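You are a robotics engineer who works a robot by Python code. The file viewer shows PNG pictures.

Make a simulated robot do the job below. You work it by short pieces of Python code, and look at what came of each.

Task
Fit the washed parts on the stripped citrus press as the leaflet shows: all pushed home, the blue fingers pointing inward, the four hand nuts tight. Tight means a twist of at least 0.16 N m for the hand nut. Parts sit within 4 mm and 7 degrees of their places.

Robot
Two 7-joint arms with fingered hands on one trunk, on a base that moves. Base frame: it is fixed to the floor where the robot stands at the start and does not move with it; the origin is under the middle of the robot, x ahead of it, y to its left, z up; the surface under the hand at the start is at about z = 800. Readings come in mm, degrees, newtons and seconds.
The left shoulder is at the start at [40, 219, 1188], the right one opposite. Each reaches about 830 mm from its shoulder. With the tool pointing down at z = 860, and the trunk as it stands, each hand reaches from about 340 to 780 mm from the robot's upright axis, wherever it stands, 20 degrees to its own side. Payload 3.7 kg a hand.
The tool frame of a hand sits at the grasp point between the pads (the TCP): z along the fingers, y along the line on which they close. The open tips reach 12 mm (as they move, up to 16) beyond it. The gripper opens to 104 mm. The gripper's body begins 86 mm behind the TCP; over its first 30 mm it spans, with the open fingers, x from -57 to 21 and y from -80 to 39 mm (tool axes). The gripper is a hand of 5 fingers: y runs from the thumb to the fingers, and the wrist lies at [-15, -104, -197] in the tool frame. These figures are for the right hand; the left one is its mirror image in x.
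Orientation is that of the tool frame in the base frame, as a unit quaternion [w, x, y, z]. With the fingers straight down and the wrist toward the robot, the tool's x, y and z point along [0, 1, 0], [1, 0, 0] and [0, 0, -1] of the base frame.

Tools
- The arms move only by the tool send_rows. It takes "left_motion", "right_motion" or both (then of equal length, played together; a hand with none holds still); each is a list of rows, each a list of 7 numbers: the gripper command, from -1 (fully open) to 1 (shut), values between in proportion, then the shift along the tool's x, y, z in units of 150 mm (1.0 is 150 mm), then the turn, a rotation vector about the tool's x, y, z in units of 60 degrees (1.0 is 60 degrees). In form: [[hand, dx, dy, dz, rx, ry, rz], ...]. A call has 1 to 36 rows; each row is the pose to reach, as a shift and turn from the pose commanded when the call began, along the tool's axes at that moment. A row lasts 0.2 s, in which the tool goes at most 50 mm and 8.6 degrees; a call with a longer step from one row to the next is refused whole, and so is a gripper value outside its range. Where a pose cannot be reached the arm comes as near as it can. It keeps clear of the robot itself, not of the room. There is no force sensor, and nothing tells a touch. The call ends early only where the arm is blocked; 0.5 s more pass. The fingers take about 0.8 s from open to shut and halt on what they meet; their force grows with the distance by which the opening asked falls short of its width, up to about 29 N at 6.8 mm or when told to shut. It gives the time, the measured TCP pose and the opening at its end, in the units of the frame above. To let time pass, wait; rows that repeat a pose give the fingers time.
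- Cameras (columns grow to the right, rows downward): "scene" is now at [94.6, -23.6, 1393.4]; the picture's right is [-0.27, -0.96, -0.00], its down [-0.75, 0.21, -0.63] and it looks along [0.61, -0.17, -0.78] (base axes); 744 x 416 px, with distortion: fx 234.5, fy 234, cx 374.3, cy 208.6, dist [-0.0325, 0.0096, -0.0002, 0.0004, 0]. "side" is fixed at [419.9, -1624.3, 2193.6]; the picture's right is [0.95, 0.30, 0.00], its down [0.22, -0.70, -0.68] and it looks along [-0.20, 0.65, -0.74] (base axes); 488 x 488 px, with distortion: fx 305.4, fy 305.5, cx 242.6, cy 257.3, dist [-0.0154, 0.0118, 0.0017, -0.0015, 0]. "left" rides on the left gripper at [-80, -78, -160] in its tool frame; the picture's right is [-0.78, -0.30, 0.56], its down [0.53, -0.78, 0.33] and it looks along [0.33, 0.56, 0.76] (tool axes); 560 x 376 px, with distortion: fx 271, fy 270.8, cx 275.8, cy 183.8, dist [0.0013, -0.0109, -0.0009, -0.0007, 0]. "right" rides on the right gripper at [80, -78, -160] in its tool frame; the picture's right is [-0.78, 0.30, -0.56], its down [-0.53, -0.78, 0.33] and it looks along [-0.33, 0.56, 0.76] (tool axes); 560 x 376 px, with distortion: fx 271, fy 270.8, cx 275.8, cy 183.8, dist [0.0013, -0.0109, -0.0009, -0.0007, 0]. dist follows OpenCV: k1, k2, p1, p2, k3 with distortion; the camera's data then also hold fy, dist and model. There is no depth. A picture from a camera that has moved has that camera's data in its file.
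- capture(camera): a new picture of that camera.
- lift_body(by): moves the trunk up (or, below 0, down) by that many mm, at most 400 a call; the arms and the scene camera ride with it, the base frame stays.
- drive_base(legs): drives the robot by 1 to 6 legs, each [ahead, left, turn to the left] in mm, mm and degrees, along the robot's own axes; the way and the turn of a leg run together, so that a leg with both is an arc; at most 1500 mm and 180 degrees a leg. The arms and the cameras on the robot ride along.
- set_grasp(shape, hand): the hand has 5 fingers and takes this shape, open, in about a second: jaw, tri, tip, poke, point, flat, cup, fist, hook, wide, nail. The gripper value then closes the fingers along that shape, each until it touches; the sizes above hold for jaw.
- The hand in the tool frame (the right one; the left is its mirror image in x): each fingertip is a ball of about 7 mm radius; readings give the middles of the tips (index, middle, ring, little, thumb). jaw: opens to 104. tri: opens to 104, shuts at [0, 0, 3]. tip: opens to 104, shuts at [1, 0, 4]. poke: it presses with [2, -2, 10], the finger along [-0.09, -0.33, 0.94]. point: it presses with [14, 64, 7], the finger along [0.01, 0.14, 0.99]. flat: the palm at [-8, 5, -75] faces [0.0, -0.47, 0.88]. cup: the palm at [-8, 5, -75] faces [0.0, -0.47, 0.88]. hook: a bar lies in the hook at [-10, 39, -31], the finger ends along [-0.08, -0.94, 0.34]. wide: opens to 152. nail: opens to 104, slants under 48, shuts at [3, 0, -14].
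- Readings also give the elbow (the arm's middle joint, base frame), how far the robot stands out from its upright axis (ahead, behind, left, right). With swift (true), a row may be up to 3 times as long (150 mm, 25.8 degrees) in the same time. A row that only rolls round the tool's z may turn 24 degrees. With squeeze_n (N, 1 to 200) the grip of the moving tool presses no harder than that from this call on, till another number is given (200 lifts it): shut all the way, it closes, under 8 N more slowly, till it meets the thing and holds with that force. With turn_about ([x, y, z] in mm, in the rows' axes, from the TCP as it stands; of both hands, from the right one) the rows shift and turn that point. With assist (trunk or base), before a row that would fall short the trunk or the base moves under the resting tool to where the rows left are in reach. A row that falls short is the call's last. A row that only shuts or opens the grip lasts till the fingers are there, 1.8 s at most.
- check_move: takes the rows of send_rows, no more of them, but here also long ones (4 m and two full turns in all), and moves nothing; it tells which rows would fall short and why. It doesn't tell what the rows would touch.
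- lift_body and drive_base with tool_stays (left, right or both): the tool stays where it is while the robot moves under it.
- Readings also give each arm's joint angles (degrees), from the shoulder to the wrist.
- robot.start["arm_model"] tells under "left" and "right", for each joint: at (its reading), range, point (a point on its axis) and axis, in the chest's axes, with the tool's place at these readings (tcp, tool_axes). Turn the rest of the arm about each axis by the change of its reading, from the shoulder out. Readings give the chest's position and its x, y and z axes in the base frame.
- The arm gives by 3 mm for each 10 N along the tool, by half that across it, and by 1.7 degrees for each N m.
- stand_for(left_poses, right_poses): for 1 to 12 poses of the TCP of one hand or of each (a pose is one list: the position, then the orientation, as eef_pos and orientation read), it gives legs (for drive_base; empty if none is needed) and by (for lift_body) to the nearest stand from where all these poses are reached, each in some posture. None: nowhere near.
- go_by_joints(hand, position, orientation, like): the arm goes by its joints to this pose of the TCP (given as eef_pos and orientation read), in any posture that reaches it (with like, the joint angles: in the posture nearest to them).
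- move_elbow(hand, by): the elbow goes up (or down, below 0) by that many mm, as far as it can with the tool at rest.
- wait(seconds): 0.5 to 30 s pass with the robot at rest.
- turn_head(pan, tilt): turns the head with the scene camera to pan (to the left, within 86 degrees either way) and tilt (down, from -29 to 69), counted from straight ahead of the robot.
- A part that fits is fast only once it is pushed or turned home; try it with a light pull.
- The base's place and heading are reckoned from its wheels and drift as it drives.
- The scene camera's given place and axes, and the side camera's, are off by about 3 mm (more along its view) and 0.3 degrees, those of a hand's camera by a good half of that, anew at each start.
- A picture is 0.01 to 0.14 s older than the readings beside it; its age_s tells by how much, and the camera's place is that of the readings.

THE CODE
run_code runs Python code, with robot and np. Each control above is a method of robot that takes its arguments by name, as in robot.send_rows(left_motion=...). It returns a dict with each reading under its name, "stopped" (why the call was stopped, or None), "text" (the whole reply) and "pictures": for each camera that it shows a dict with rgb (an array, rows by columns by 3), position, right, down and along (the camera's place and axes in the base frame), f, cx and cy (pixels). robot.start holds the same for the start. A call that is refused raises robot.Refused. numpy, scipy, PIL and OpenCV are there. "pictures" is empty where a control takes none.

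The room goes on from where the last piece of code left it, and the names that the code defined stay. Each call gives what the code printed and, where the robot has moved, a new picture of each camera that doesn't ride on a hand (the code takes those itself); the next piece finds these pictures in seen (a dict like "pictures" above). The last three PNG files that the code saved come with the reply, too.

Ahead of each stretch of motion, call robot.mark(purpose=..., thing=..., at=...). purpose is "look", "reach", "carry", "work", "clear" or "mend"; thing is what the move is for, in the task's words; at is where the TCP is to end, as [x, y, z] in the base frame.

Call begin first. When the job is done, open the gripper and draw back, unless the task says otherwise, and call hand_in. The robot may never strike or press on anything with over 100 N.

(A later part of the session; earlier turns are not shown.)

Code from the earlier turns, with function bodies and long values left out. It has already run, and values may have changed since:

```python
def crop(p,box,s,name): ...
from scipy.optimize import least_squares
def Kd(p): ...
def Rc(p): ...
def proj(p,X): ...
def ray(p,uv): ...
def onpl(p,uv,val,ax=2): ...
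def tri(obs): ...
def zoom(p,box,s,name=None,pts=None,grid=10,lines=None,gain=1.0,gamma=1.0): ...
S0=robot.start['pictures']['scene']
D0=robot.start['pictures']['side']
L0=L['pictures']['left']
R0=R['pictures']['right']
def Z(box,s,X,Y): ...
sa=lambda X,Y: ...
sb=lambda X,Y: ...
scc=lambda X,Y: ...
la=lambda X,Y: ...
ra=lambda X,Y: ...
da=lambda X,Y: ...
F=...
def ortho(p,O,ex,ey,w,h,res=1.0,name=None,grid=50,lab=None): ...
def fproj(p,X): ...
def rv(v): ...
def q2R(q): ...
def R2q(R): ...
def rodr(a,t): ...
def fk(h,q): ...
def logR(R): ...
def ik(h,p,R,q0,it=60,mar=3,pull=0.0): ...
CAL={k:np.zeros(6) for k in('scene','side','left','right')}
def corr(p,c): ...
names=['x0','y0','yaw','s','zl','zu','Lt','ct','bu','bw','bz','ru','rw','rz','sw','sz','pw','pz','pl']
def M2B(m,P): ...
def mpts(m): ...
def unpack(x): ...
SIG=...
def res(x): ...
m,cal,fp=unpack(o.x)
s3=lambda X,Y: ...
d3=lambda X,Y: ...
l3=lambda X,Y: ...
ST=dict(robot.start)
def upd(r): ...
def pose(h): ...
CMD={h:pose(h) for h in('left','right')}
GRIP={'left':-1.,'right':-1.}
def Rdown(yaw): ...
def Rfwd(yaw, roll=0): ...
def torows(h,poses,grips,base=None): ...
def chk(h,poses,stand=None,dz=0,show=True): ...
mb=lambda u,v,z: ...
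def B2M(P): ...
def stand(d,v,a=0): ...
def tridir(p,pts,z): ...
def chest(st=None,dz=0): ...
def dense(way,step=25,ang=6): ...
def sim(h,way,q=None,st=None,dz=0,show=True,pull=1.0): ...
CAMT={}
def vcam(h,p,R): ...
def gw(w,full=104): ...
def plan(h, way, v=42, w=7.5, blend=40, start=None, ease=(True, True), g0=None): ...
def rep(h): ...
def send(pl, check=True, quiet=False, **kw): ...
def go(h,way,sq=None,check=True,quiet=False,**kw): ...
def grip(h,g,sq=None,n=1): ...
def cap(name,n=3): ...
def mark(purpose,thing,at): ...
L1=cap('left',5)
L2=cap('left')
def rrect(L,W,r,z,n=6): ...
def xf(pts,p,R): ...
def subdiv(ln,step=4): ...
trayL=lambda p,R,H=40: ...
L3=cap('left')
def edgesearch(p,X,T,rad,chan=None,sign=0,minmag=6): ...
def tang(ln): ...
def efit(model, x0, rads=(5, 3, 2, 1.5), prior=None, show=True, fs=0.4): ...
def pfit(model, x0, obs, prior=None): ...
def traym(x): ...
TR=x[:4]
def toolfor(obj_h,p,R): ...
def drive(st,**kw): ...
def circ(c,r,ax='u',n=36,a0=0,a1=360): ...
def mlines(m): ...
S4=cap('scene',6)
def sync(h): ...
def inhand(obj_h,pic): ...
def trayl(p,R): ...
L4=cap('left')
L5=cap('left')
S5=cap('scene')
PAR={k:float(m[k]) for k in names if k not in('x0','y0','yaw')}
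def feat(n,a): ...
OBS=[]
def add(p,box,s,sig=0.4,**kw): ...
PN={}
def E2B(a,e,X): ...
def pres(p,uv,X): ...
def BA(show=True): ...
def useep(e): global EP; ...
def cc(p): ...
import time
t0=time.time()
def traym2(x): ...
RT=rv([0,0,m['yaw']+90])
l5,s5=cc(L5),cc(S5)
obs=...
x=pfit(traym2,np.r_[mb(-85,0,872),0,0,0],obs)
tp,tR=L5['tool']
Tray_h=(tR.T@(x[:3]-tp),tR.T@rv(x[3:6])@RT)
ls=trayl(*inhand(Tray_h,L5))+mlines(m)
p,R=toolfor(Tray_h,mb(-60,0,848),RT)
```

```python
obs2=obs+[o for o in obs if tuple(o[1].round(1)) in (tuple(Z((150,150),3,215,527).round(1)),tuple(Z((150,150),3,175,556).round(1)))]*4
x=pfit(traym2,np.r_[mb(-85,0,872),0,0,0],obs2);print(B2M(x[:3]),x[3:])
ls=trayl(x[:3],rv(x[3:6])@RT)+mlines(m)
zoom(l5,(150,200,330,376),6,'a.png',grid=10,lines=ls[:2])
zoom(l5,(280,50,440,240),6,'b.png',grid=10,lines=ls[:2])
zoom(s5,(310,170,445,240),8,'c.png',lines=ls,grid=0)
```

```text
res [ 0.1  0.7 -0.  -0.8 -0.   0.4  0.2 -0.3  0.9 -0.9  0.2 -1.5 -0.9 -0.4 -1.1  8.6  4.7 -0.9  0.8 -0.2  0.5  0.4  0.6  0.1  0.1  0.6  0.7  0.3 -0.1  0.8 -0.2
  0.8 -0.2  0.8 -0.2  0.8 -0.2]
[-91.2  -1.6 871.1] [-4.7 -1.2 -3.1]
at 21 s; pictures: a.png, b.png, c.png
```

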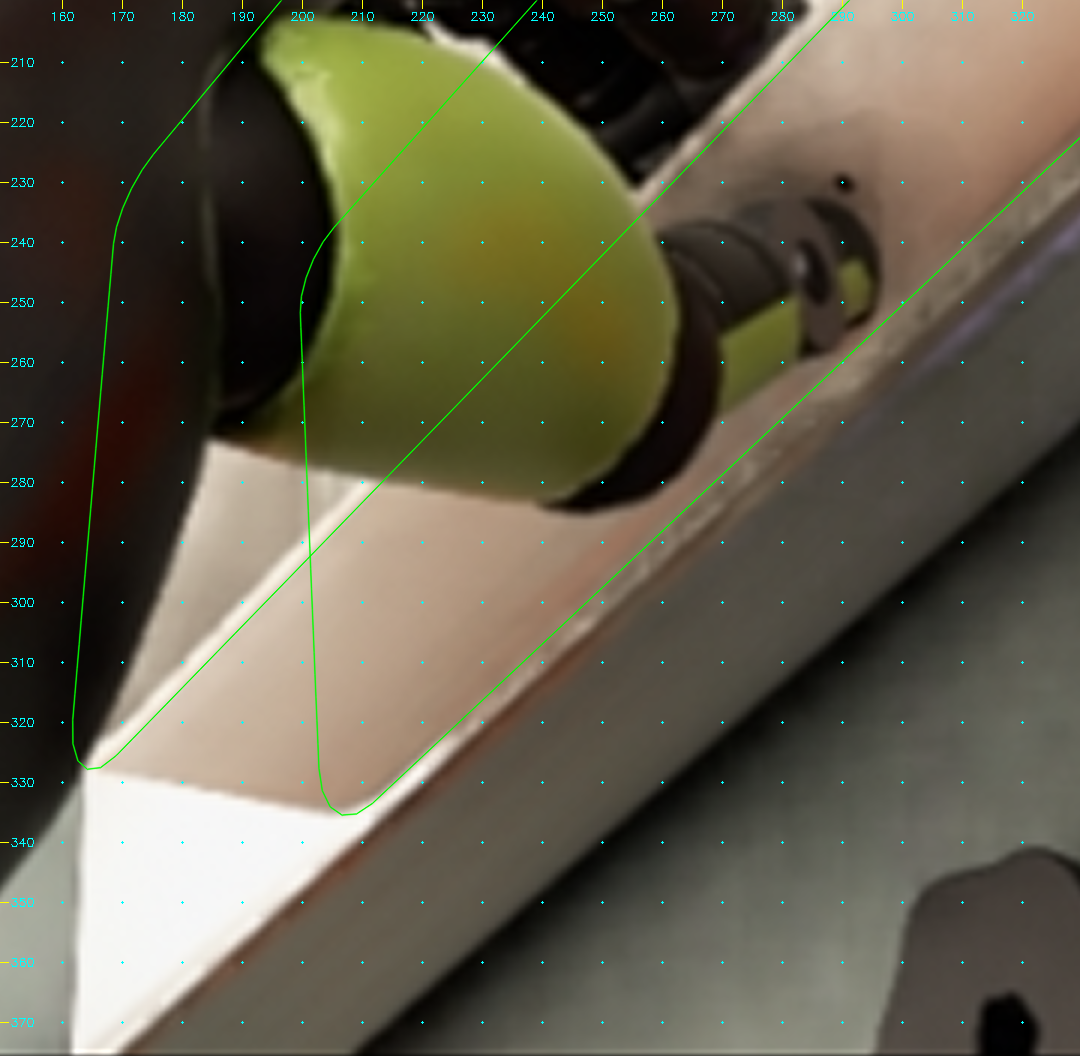

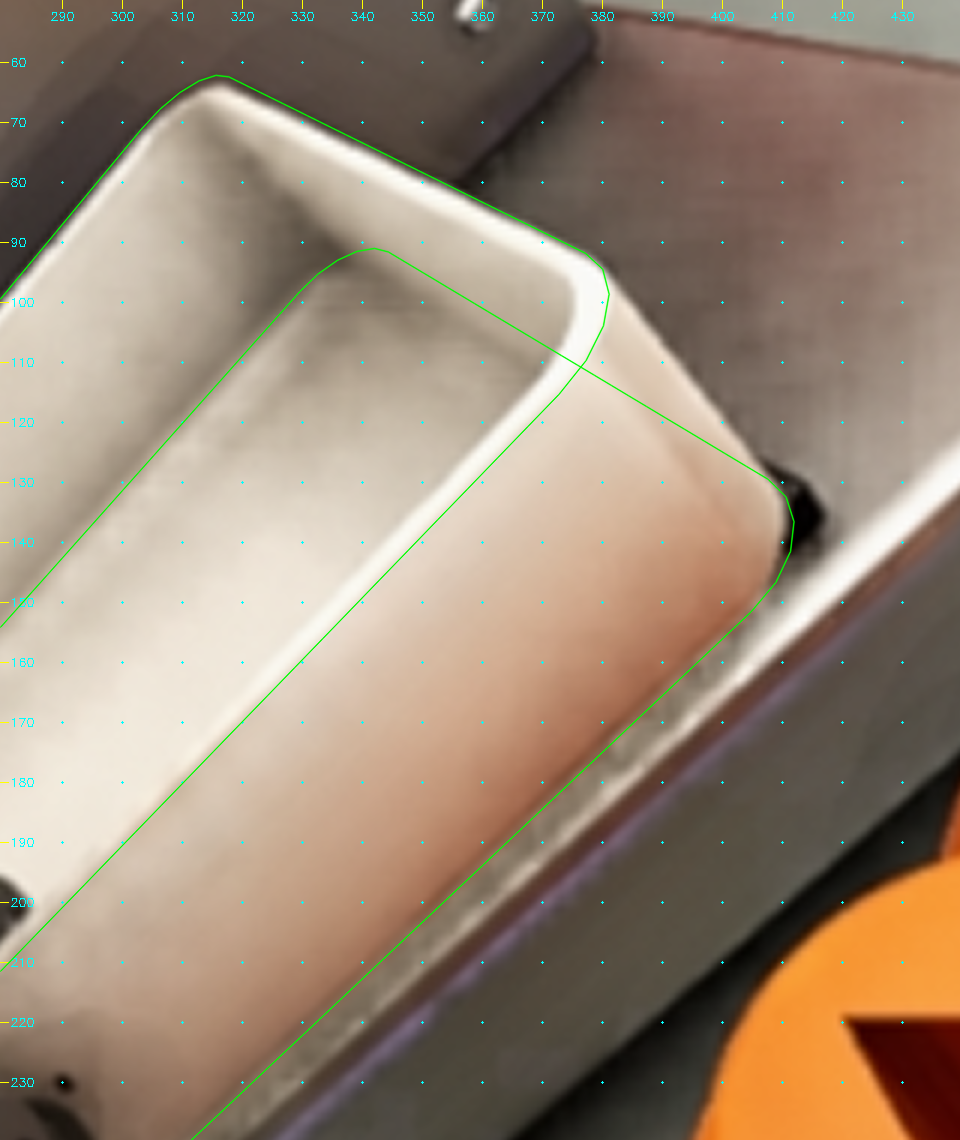

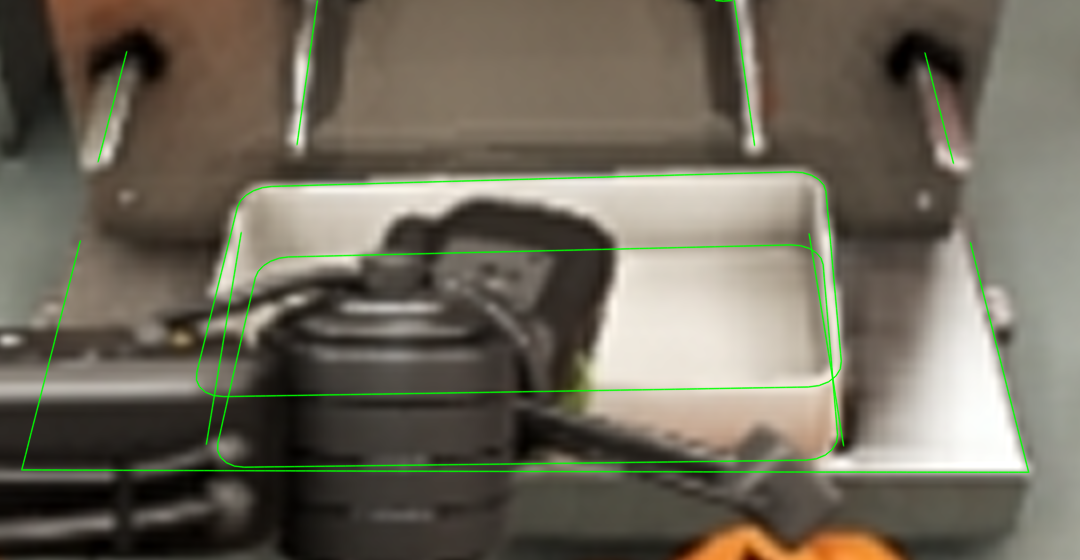

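```python
tp,tR=L5['tool'];Tray_h=(tR.T@(x[:3]-tp),tR.T@rv(x[3:6])@RT)
sync('left')
way=[toolfor(Tray_h,mb(-76,0,861),RT)+(dict(b=6),),toolfor(Tray_h,mb(-68,0,849),RT)+(dict(b=4,v=8),),toolfor(Tray_h,mb(-59,0,848.3),RT)+(dict(v=6),)]
go('left',way,v=14,w=3)
L6=cap('left');S6=cap('scene')
ls=trayl(mb(-60,0,848),RT)+mlines(m)
zoom(cc(L6),(100,0,560,376),3,'a.png',grid=0,lines=ls)
zoom(cc(S6),(310,170,445,240),9,'b.png',lines=ls,grid=0)
```

```text
left t=22.8 p [ 487.9 -284.6  878.7] dev(tool) [-2.2 -1.9 -8.6] [-0.6 -0.3 -0.1] w 0.2 q [ 77.  14. -99.  84.  23. -64.  79.] elb [ 202.  -26. 1112.] chest z 1186.5
at 23 s; pictures: scene, side, a.png, b.png
```

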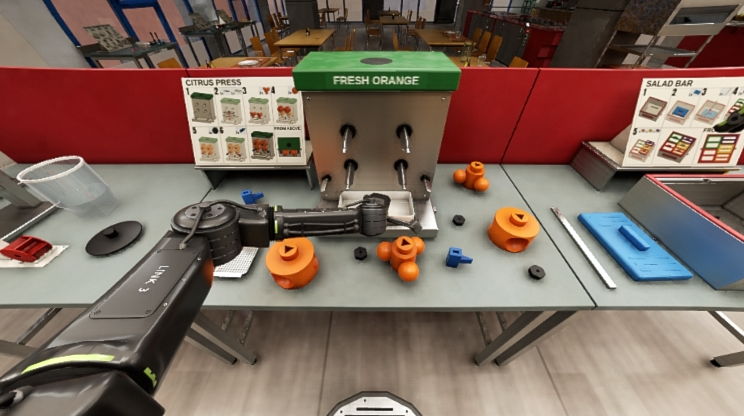

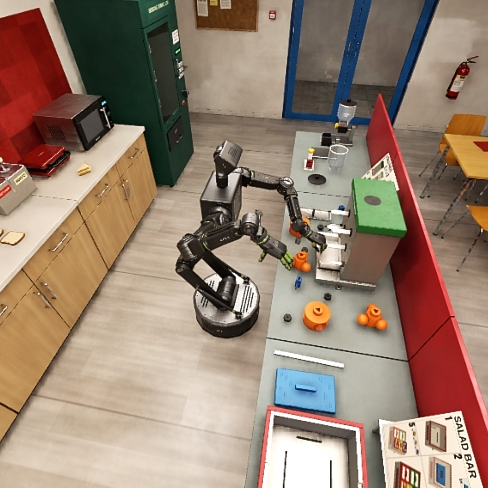

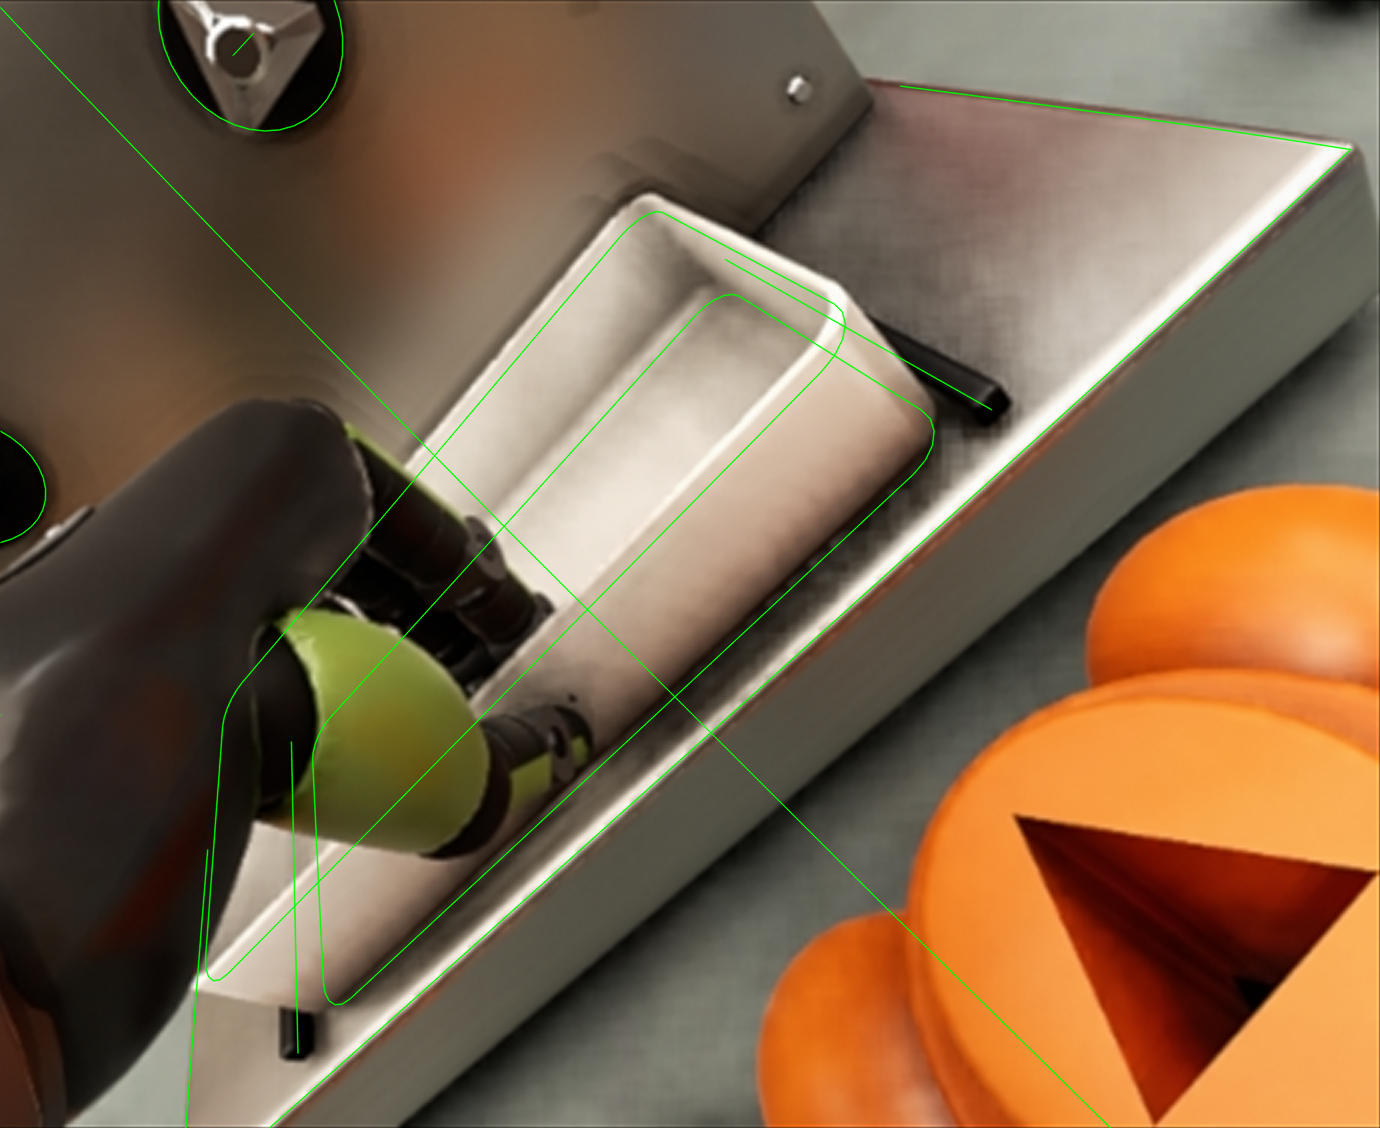

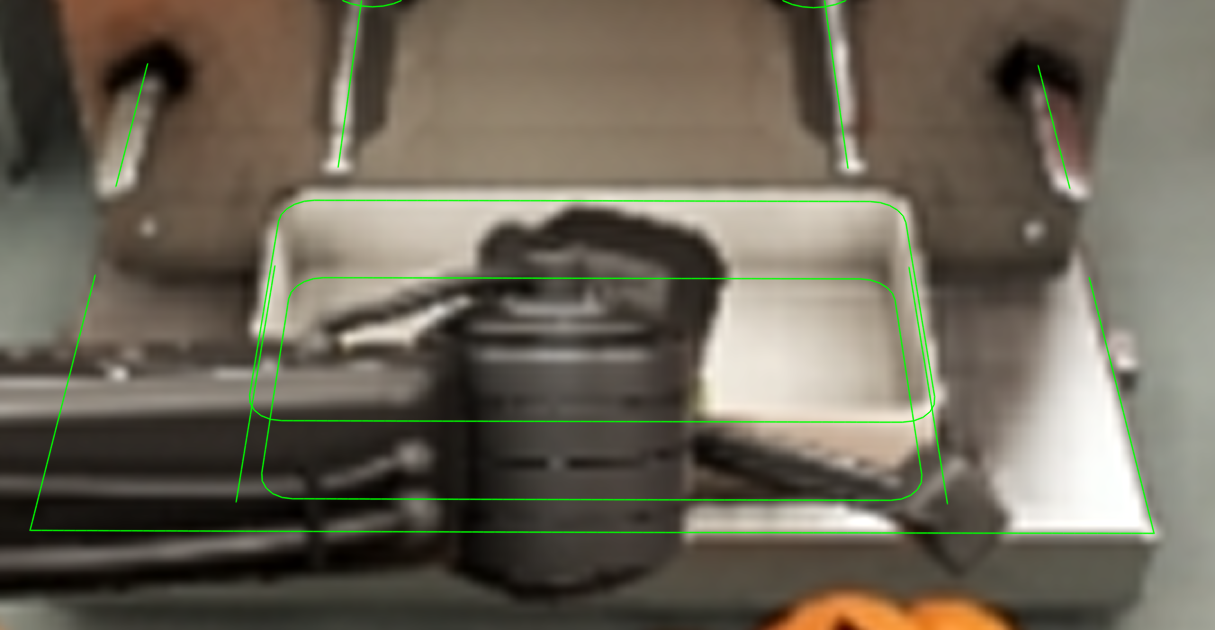

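```python
L7=cap('left');S7=cap('scene')
tp,tR=pose('left')
print(L6['position'],L7['position'],tp+tR@CAMT['left'][0],L7['age_s'],L6['age_s'])
print(B2M(tp),B2M(CMD['left'][0]),ST['left_fingertips'])
print(ST['text'])
zoom(L7,(140,0,560,376),3,'a.png',grid=20)
zoom(S7,(310,170,445,240),9,'b.png')
zoom(cap('side'),(285,190,365,290),10,'c.png')
```

```text
[ 363.3 -374.1  997.6] [ 363.3 -374.1  997.6] [ 363.4 -374.2  997.8] 0.105 0.105
[-119.4  -11.8  878.7] [-114.8   -9.4  871.3] [[-4.6, 4.3, 3.4], [11.3, 2.8, 3.7], [27.9, -0.4, -0.8], [43.0, 1.3, -12.9], [0.6, -9.3, 3.7]]
time: 22.8
left_eef_pos: [487.9, -284.6, 878.7]
left_orientation: [0.057, 0.726, 0.671, 0.142]
left_width: 0.2
left_shape: jaw
left_fingertips: [[-4.6, 4.3, 3.4], [11.3, 2.8, 3.7], [27.9, -0.4, -0.8], [43.0, 1.3, -12.9], [0.6, -9.3, 3.7]]
left_joint angles: [76.7, 13.7, -99.3, 83.5, 22.9, -64.2, 78.6]
left_elbow: [201.5, -26.2, 1112.0]
right_eef_pos: [299.7, -795.8, 1267.8]
right_orientation: [-0.001, 0.665, 0.747, 0.001]
right_width: 103.6
right_shape: jaw
right_fingertips: [[5.6, 58.0, 2.7], [-11.1, 58.8, 3.6], [-28.4, 58.9, 0.2], [-42.8, 56.4, -19.5], [-0.2, -59.0, 2.5]]
right_joint angles: [24.9, 111.5, 8.4, 91.0, 110.9, -85.4, 4.1]
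right_elbow: [-41.7, -846.5, 1303.9]
left joints allow a turn about the tool's z of: [50.0, -90.0]
trunk travel left (down, up): [-424.0, 48.0]
robot x, y, heading: [-110.3, -340.5, 6.7]
stands out: [636.0, 329.0, 340.0, 583.0]
chest position: [-112.9, -343.6, 1186.5]
chest axes: [[0.9934, 0.115, 0.002], [-0.115, 0.9934, 0.0016], [-0.0018, -0.0018, 1.0]]
head pan, tilt: [0.1, 43.9]
at 23 s; pictures: a.png, b.png, c.png
```

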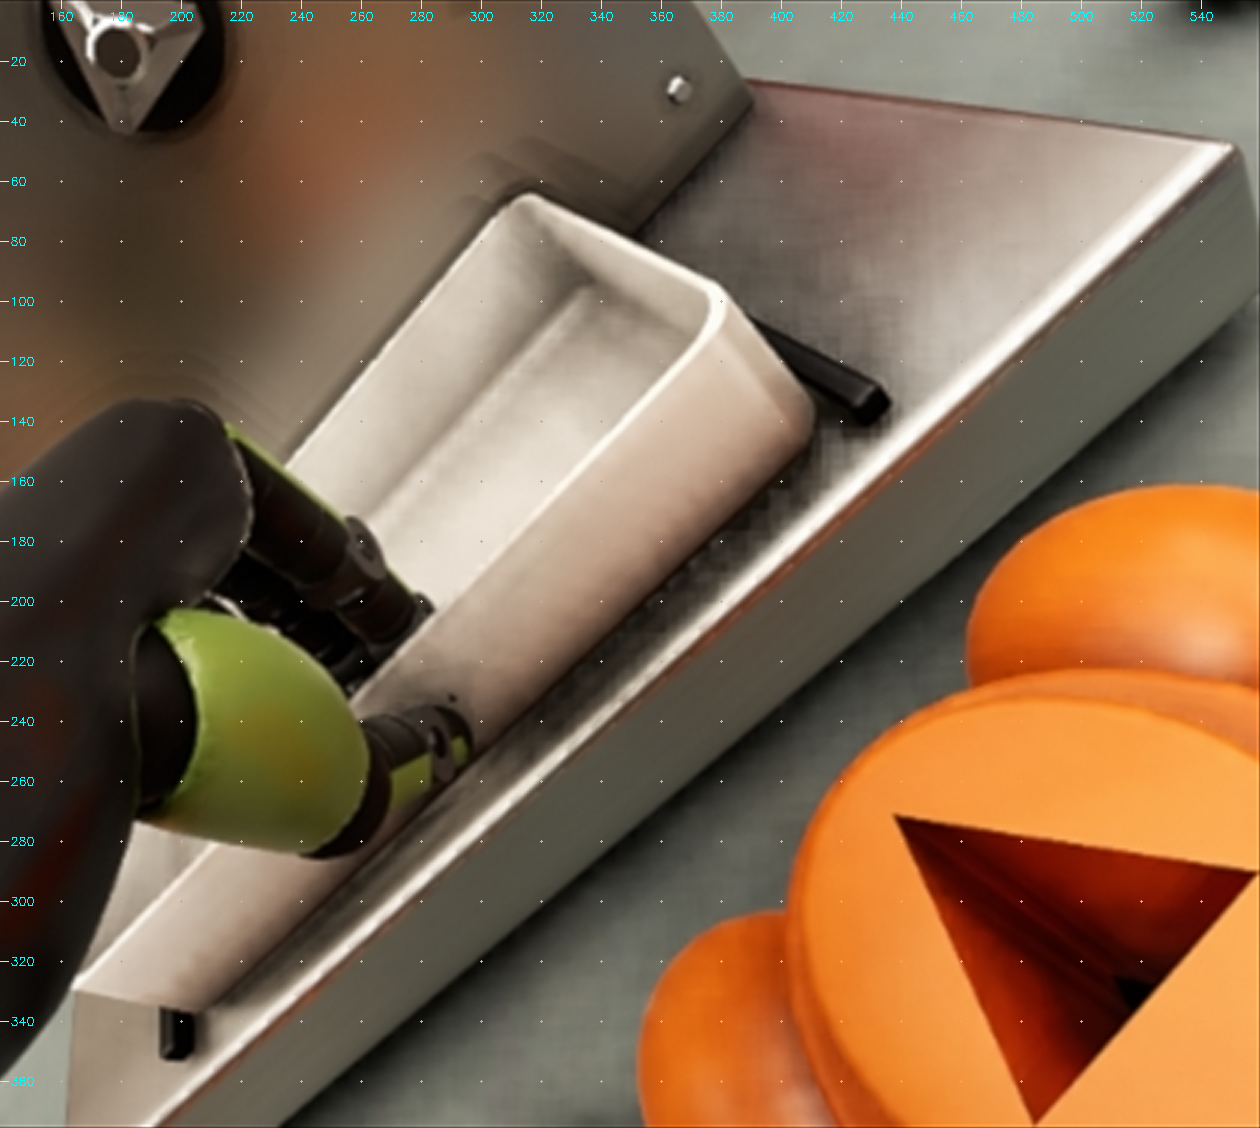

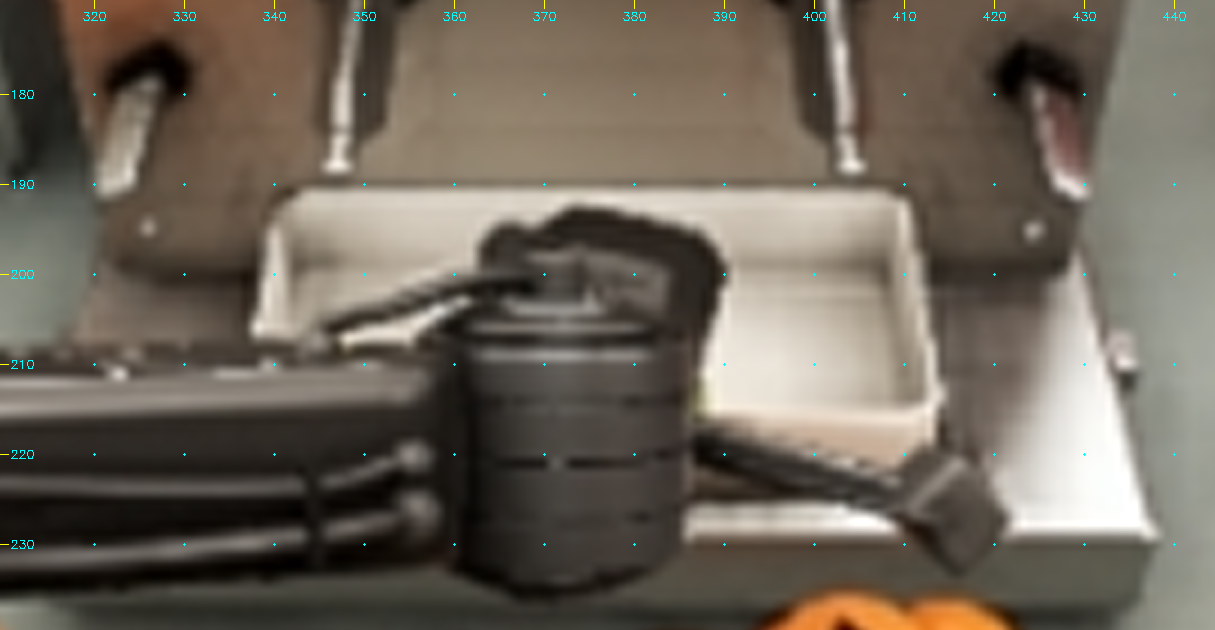

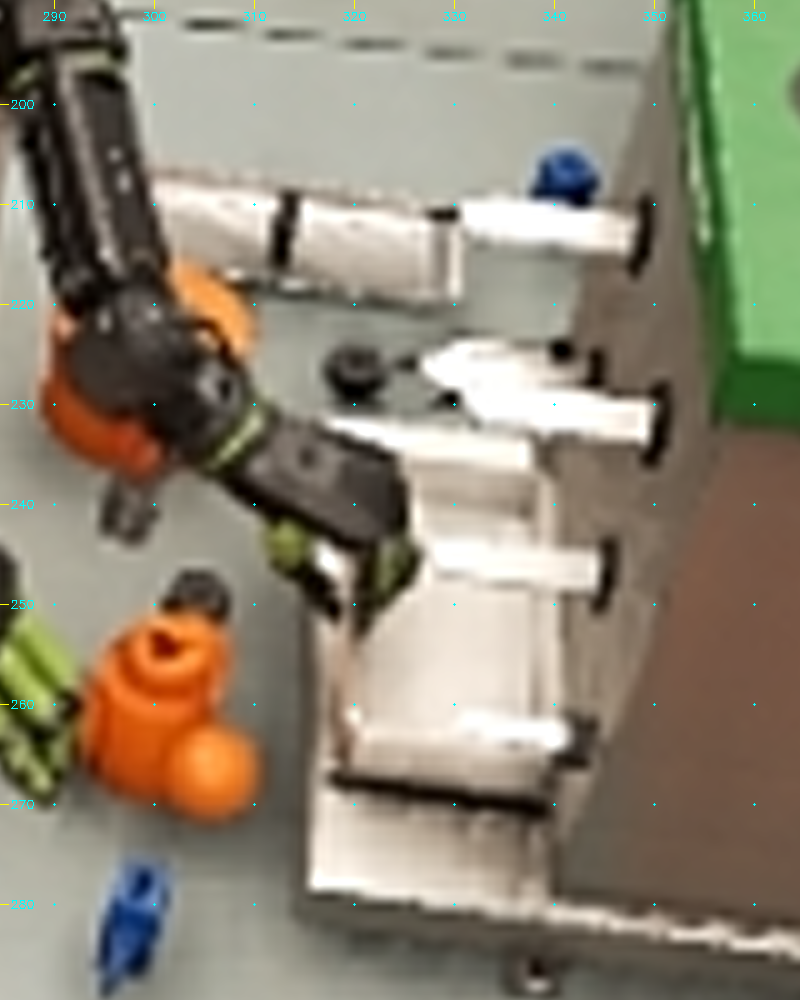

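```python
L7['ep']=1;S7['ep']=1
l7,s7=cc(L7),cc(S7)
obs=[(l7,Z((140,0),3,*q),0) for q in[(300,448),(400,330),(495,217),(530,192),(600,224),(680,266),(724,305),(690,365),(560,505),(420,645),(170,890),(80,985)]]
obs+=[(l7,Z((140,0),3,*q),1) for q in[(814,420),(780,468),(650,590),(500,733),(300,925),(225,998),(200,1010)]]
obs+=[(s7,Z((310,170),9,*q),0) for q in[(350,188),(600,188),(860,187),(918,260),(935,370),(267,240),(254,320),(750,420),(880,420)]]
x=pfit(traym2,np.r_[mb(-60,0,855),0,0,0],obs);print(B2M(x[:3]),x[3:])
for q in[(856,408),(877,387),(890,403),(869,424),(161,1037),(192,1037),(191,1058),(162,1060)]:
    print(q,[B2M(onpl(l7,Z((140,0),3,*q),z)).round(1) for z in(848,855)])
ls=trayl(x[:3],rv(x[3:6])@RT)
zoom(l7,(380,80,460,160),12,'a.png',grid=10,gamma=0.6)
zoom(l7,(160,300,240,376),12,'b.png',grid=10,gamma=0.6)
```

```text
res [-0.4 -0.5 -0.3  1.   1.  -0.1 -0.7  0.3  1.9  1.1 -1.5 -0.2  0.1 -0.8 -0.9 -0.6  0.2  0.7  0.4  0.3  0.3  0.4 -0.1 -0.5  0.7  0.9  0.5  0.5]
[-62.4  -1.4 854.4] [ 0.6 -0.8  0.7]
(856, 408) [array([-117.6, -125.1,  848. ]), array([-124. , -123.3,  855. ])]
(877, 387) [array([-117.3, -131.1,  848. ]), array([-123.7, -129. ,  855. ])]
(890, 403) [array([-123.1, -129.5,  848. ]), array([-129.2, -127.5,  855. ])]
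(869, 424) [array([-123.4, -123.6,  848. ]), array([-129.5, -121.9,  855. ])]
(161, 1037) [array([-111.5,  141.6,  848. ]), array([-118.1,  131. ,  855. ])]
(192, 1037) [array([-120.1,  125.4,  848. ]), array([-126.4,  115.6,  855. ])]
(191, 1058) [array([-125.8,  126.3,  848. ]), array([-131.8,  116.4,  855. ])]
(162, 1060) [array([-118.7,  141.2,  848. ]), array([-125. ,  130.6,  855. ])]
at 23 s; pictures: a.png, b.png
```

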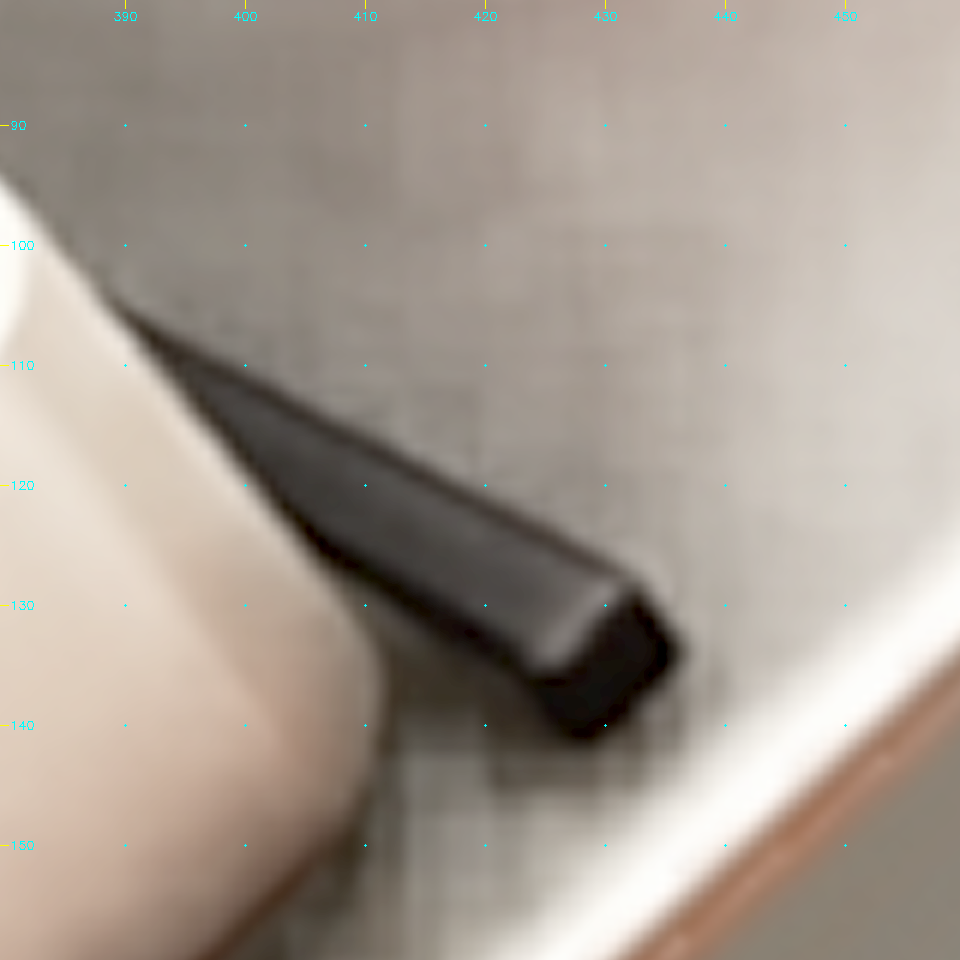

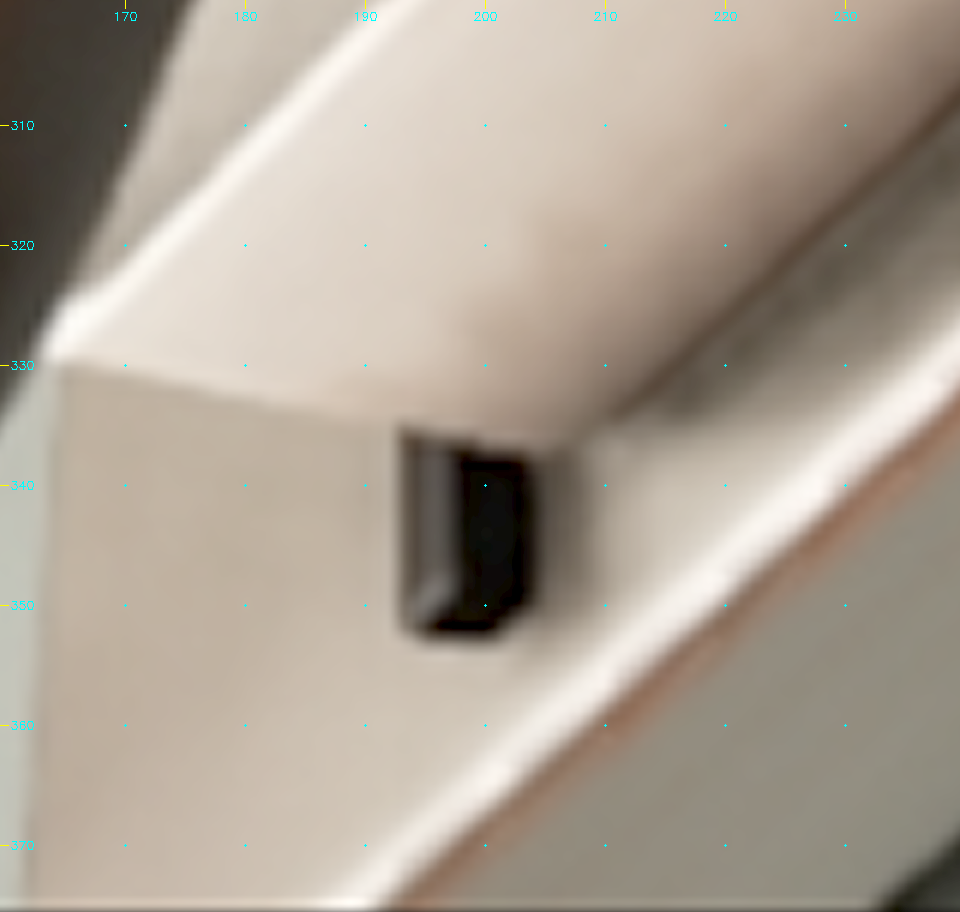

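```python
def onu(p,uv,u):
    v=ray(p,uv);n=rv([0,0,m['yaw']])[:,0];t=(mb(u,0,0)-p['position'])@n/(v@n);return B2M(p['position']+t*v)
for q in[(1000,530),(700,782),(500,950)]: print(onu(l7,Z((140,0),3,*q),-m['bu']))
print(onu(cc(S4),Z((295,85),6,400,918),-m['bu']))
tp,tR=pose('left');tgt=B2M(tp)+[3.0,1.2,-0.8]
mark('work','juice tray',mb(*tgt))
go('left',[(mb(*tgt),CMD['left'][1])],v=6)
L8=cap('left');S8=cap('scene')
ls=trayl(mb(-60,0,854.4),RT)
zoom(cc(L8),(140,0,560,376),2,'a.png',grid=0,lines=ls)
zoom(cc(S8),(310,170,445,240),9,'b.png',lines=ls,grid=0)
```

```text
[-134.8 -129.1  804.1]
[-134.8  -36.7  804. ]
[-134.8   39.9  803.5]
[-134.8   46.6  804.8]
left t=23.8 p [ 487.3 -283.4  879.6] dev(tool) [-0.3 -2.8 -2.6] [-0.1 -0.1 -0. ] w 0.2 q [ 77.  14. -99.  84.  23. -65.  78.] elb [ 200.  -29. 1111.] chest z 1185.9
at 24 s; pictures: scene, side, a.png, b.png
```

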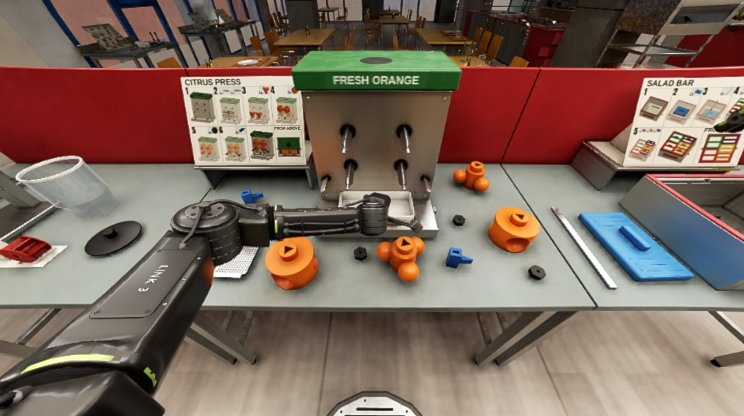

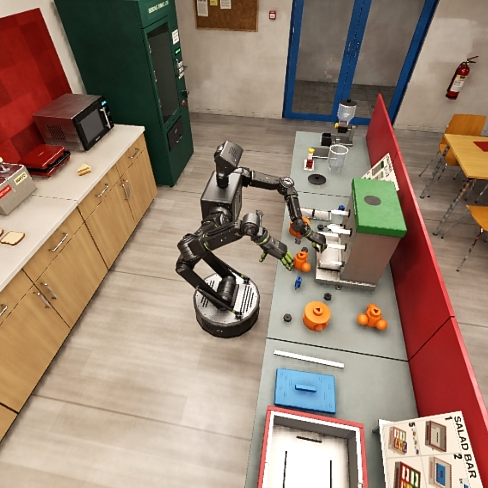

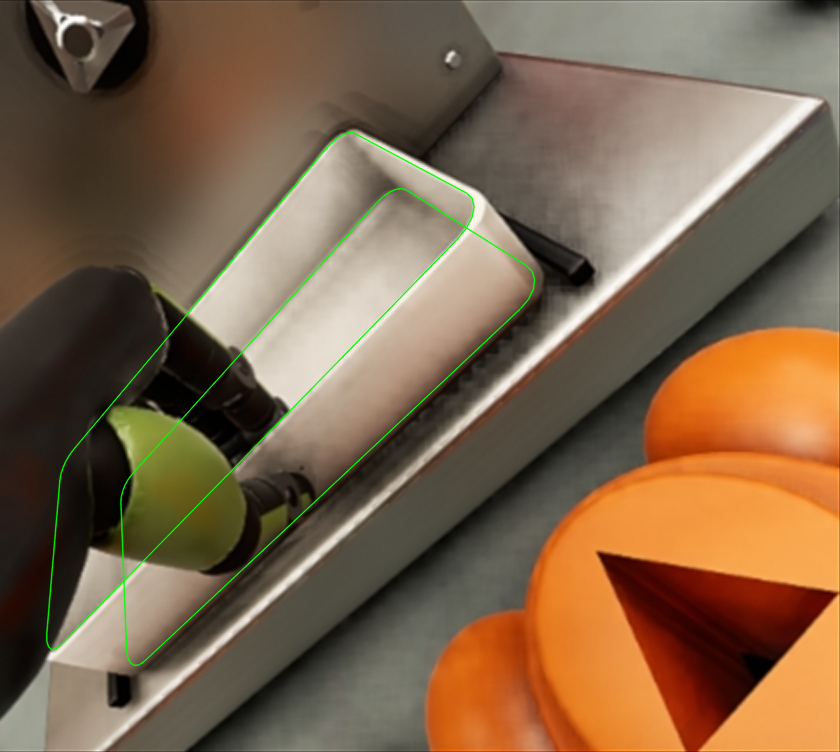

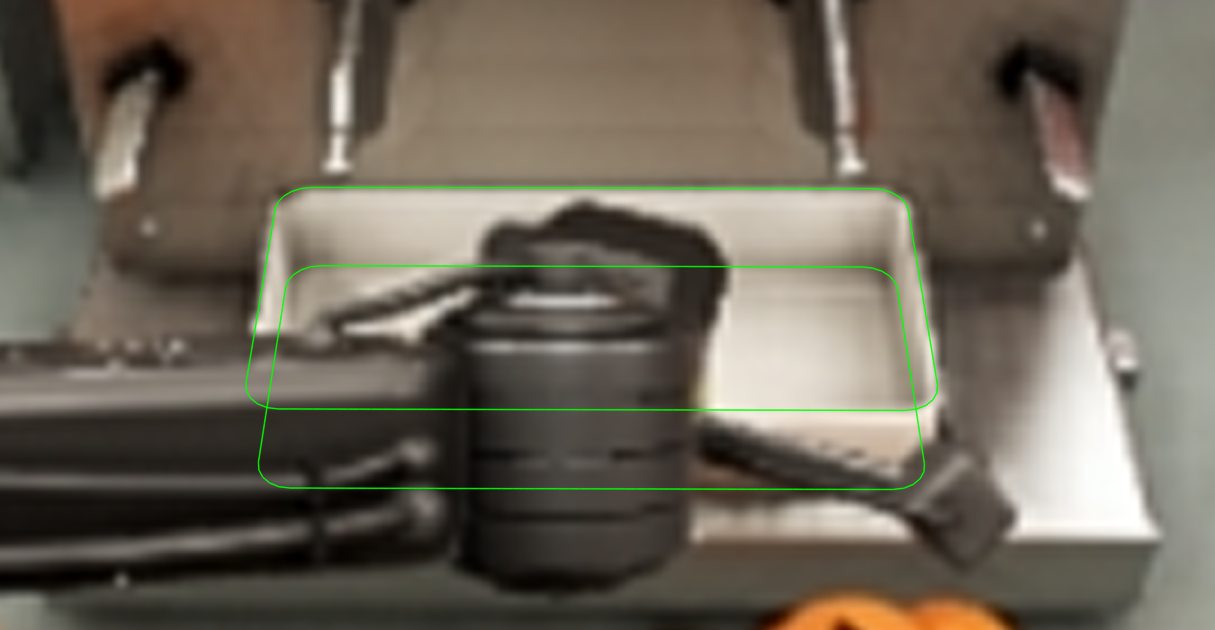

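```python
sieve_c=np.array([392.3,140.0,0]);sieve_yaw=5.5   # first stand's frame
def e0to(X,e=None):
    a=PAR;Xm=(np.array(X,float)-[a['x0'],a['y0'],0])@rv([0,0,a['a0']]);return M2B(m,Xm)
dyaw=m['yaw']-PAR['a0']
kp=e0to(sieve_c+[0,0,905]);Rk=Rdown(sieve_yaw+dyaw+90)
tp,tR=pose('left');t_=B2M(tp)
mark('clear','juice tray',mb(*(t_+[-10,0,50])))
send({'left':([(tp,tR)]*2,[gw(20),gw(36)])},quiet=True)
mark('reach','sieve',kp)
way=[(mb(*(t_+[-6,0,50])),tR,dict(b=20,v=25)),(mb(-215,90,985),Rdown(25),dict(b=70,g=gw(70))),(mb(-185,330,985),Rdown(75),dict(b=60)),(kp,Rk)]
sim('left',[w[:2] for w in way])
go('left',way)
upd(robot.set_grasp(shape='tip',hand='left'));GRIP['left']=-1
print(ST['left_fingertips'],ST['left_width'])
L9=cap('left');S9=cap('scene')
zoom(cc(L9),(100,0,560,376),3,'a.png',grid=20)
zoom(cc(S9),(310,170,445,240),9,'b.png',lines=ls,grid=0)
```

```text
[ 481. -284.  930.] [ 81.  15. -96.  89.  28. -70.  76.] elb [ 204.  -20. 1137.] err 0.0 maxstep 3
   [ 381. -195.  985.] [ 85.  29. -84. 109.  49. -98.  94.] elb [ 175.   48. 1161.] err 0.0 maxstep 6
   [383.  47. 985.] [  88.   48.  -88.   95.   54. -106.  111.] elb [ 107.  127. 1179.] err 0.0 maxstep 3
   [398. 140. 905.] [ 81.  45. -91.  72.  53. -98. 116.] elb [ 115.  117. 1150.] err 0.0 maxstep 6
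left t=29.1 p [397.8 139.3 905. ] dev(tool) [ 0.6 -0.2  0. ] [ 0.4 -0.2  0. ] w 71.8 q [  76.   45.  -83.   72.   48. -100.  114.] elb [ 109.  119. 1135.] chest z 1187.2
[[0.5, 58.9, 2.2], [9.5, -3.2, -45.0], [24.9, -6.6, -50.4], [36.2, -8.8, -55.7], [0.3, -59.7, 1.7]] 91.0
at 31 s; pictures: scene, side, a.png, b.png
```

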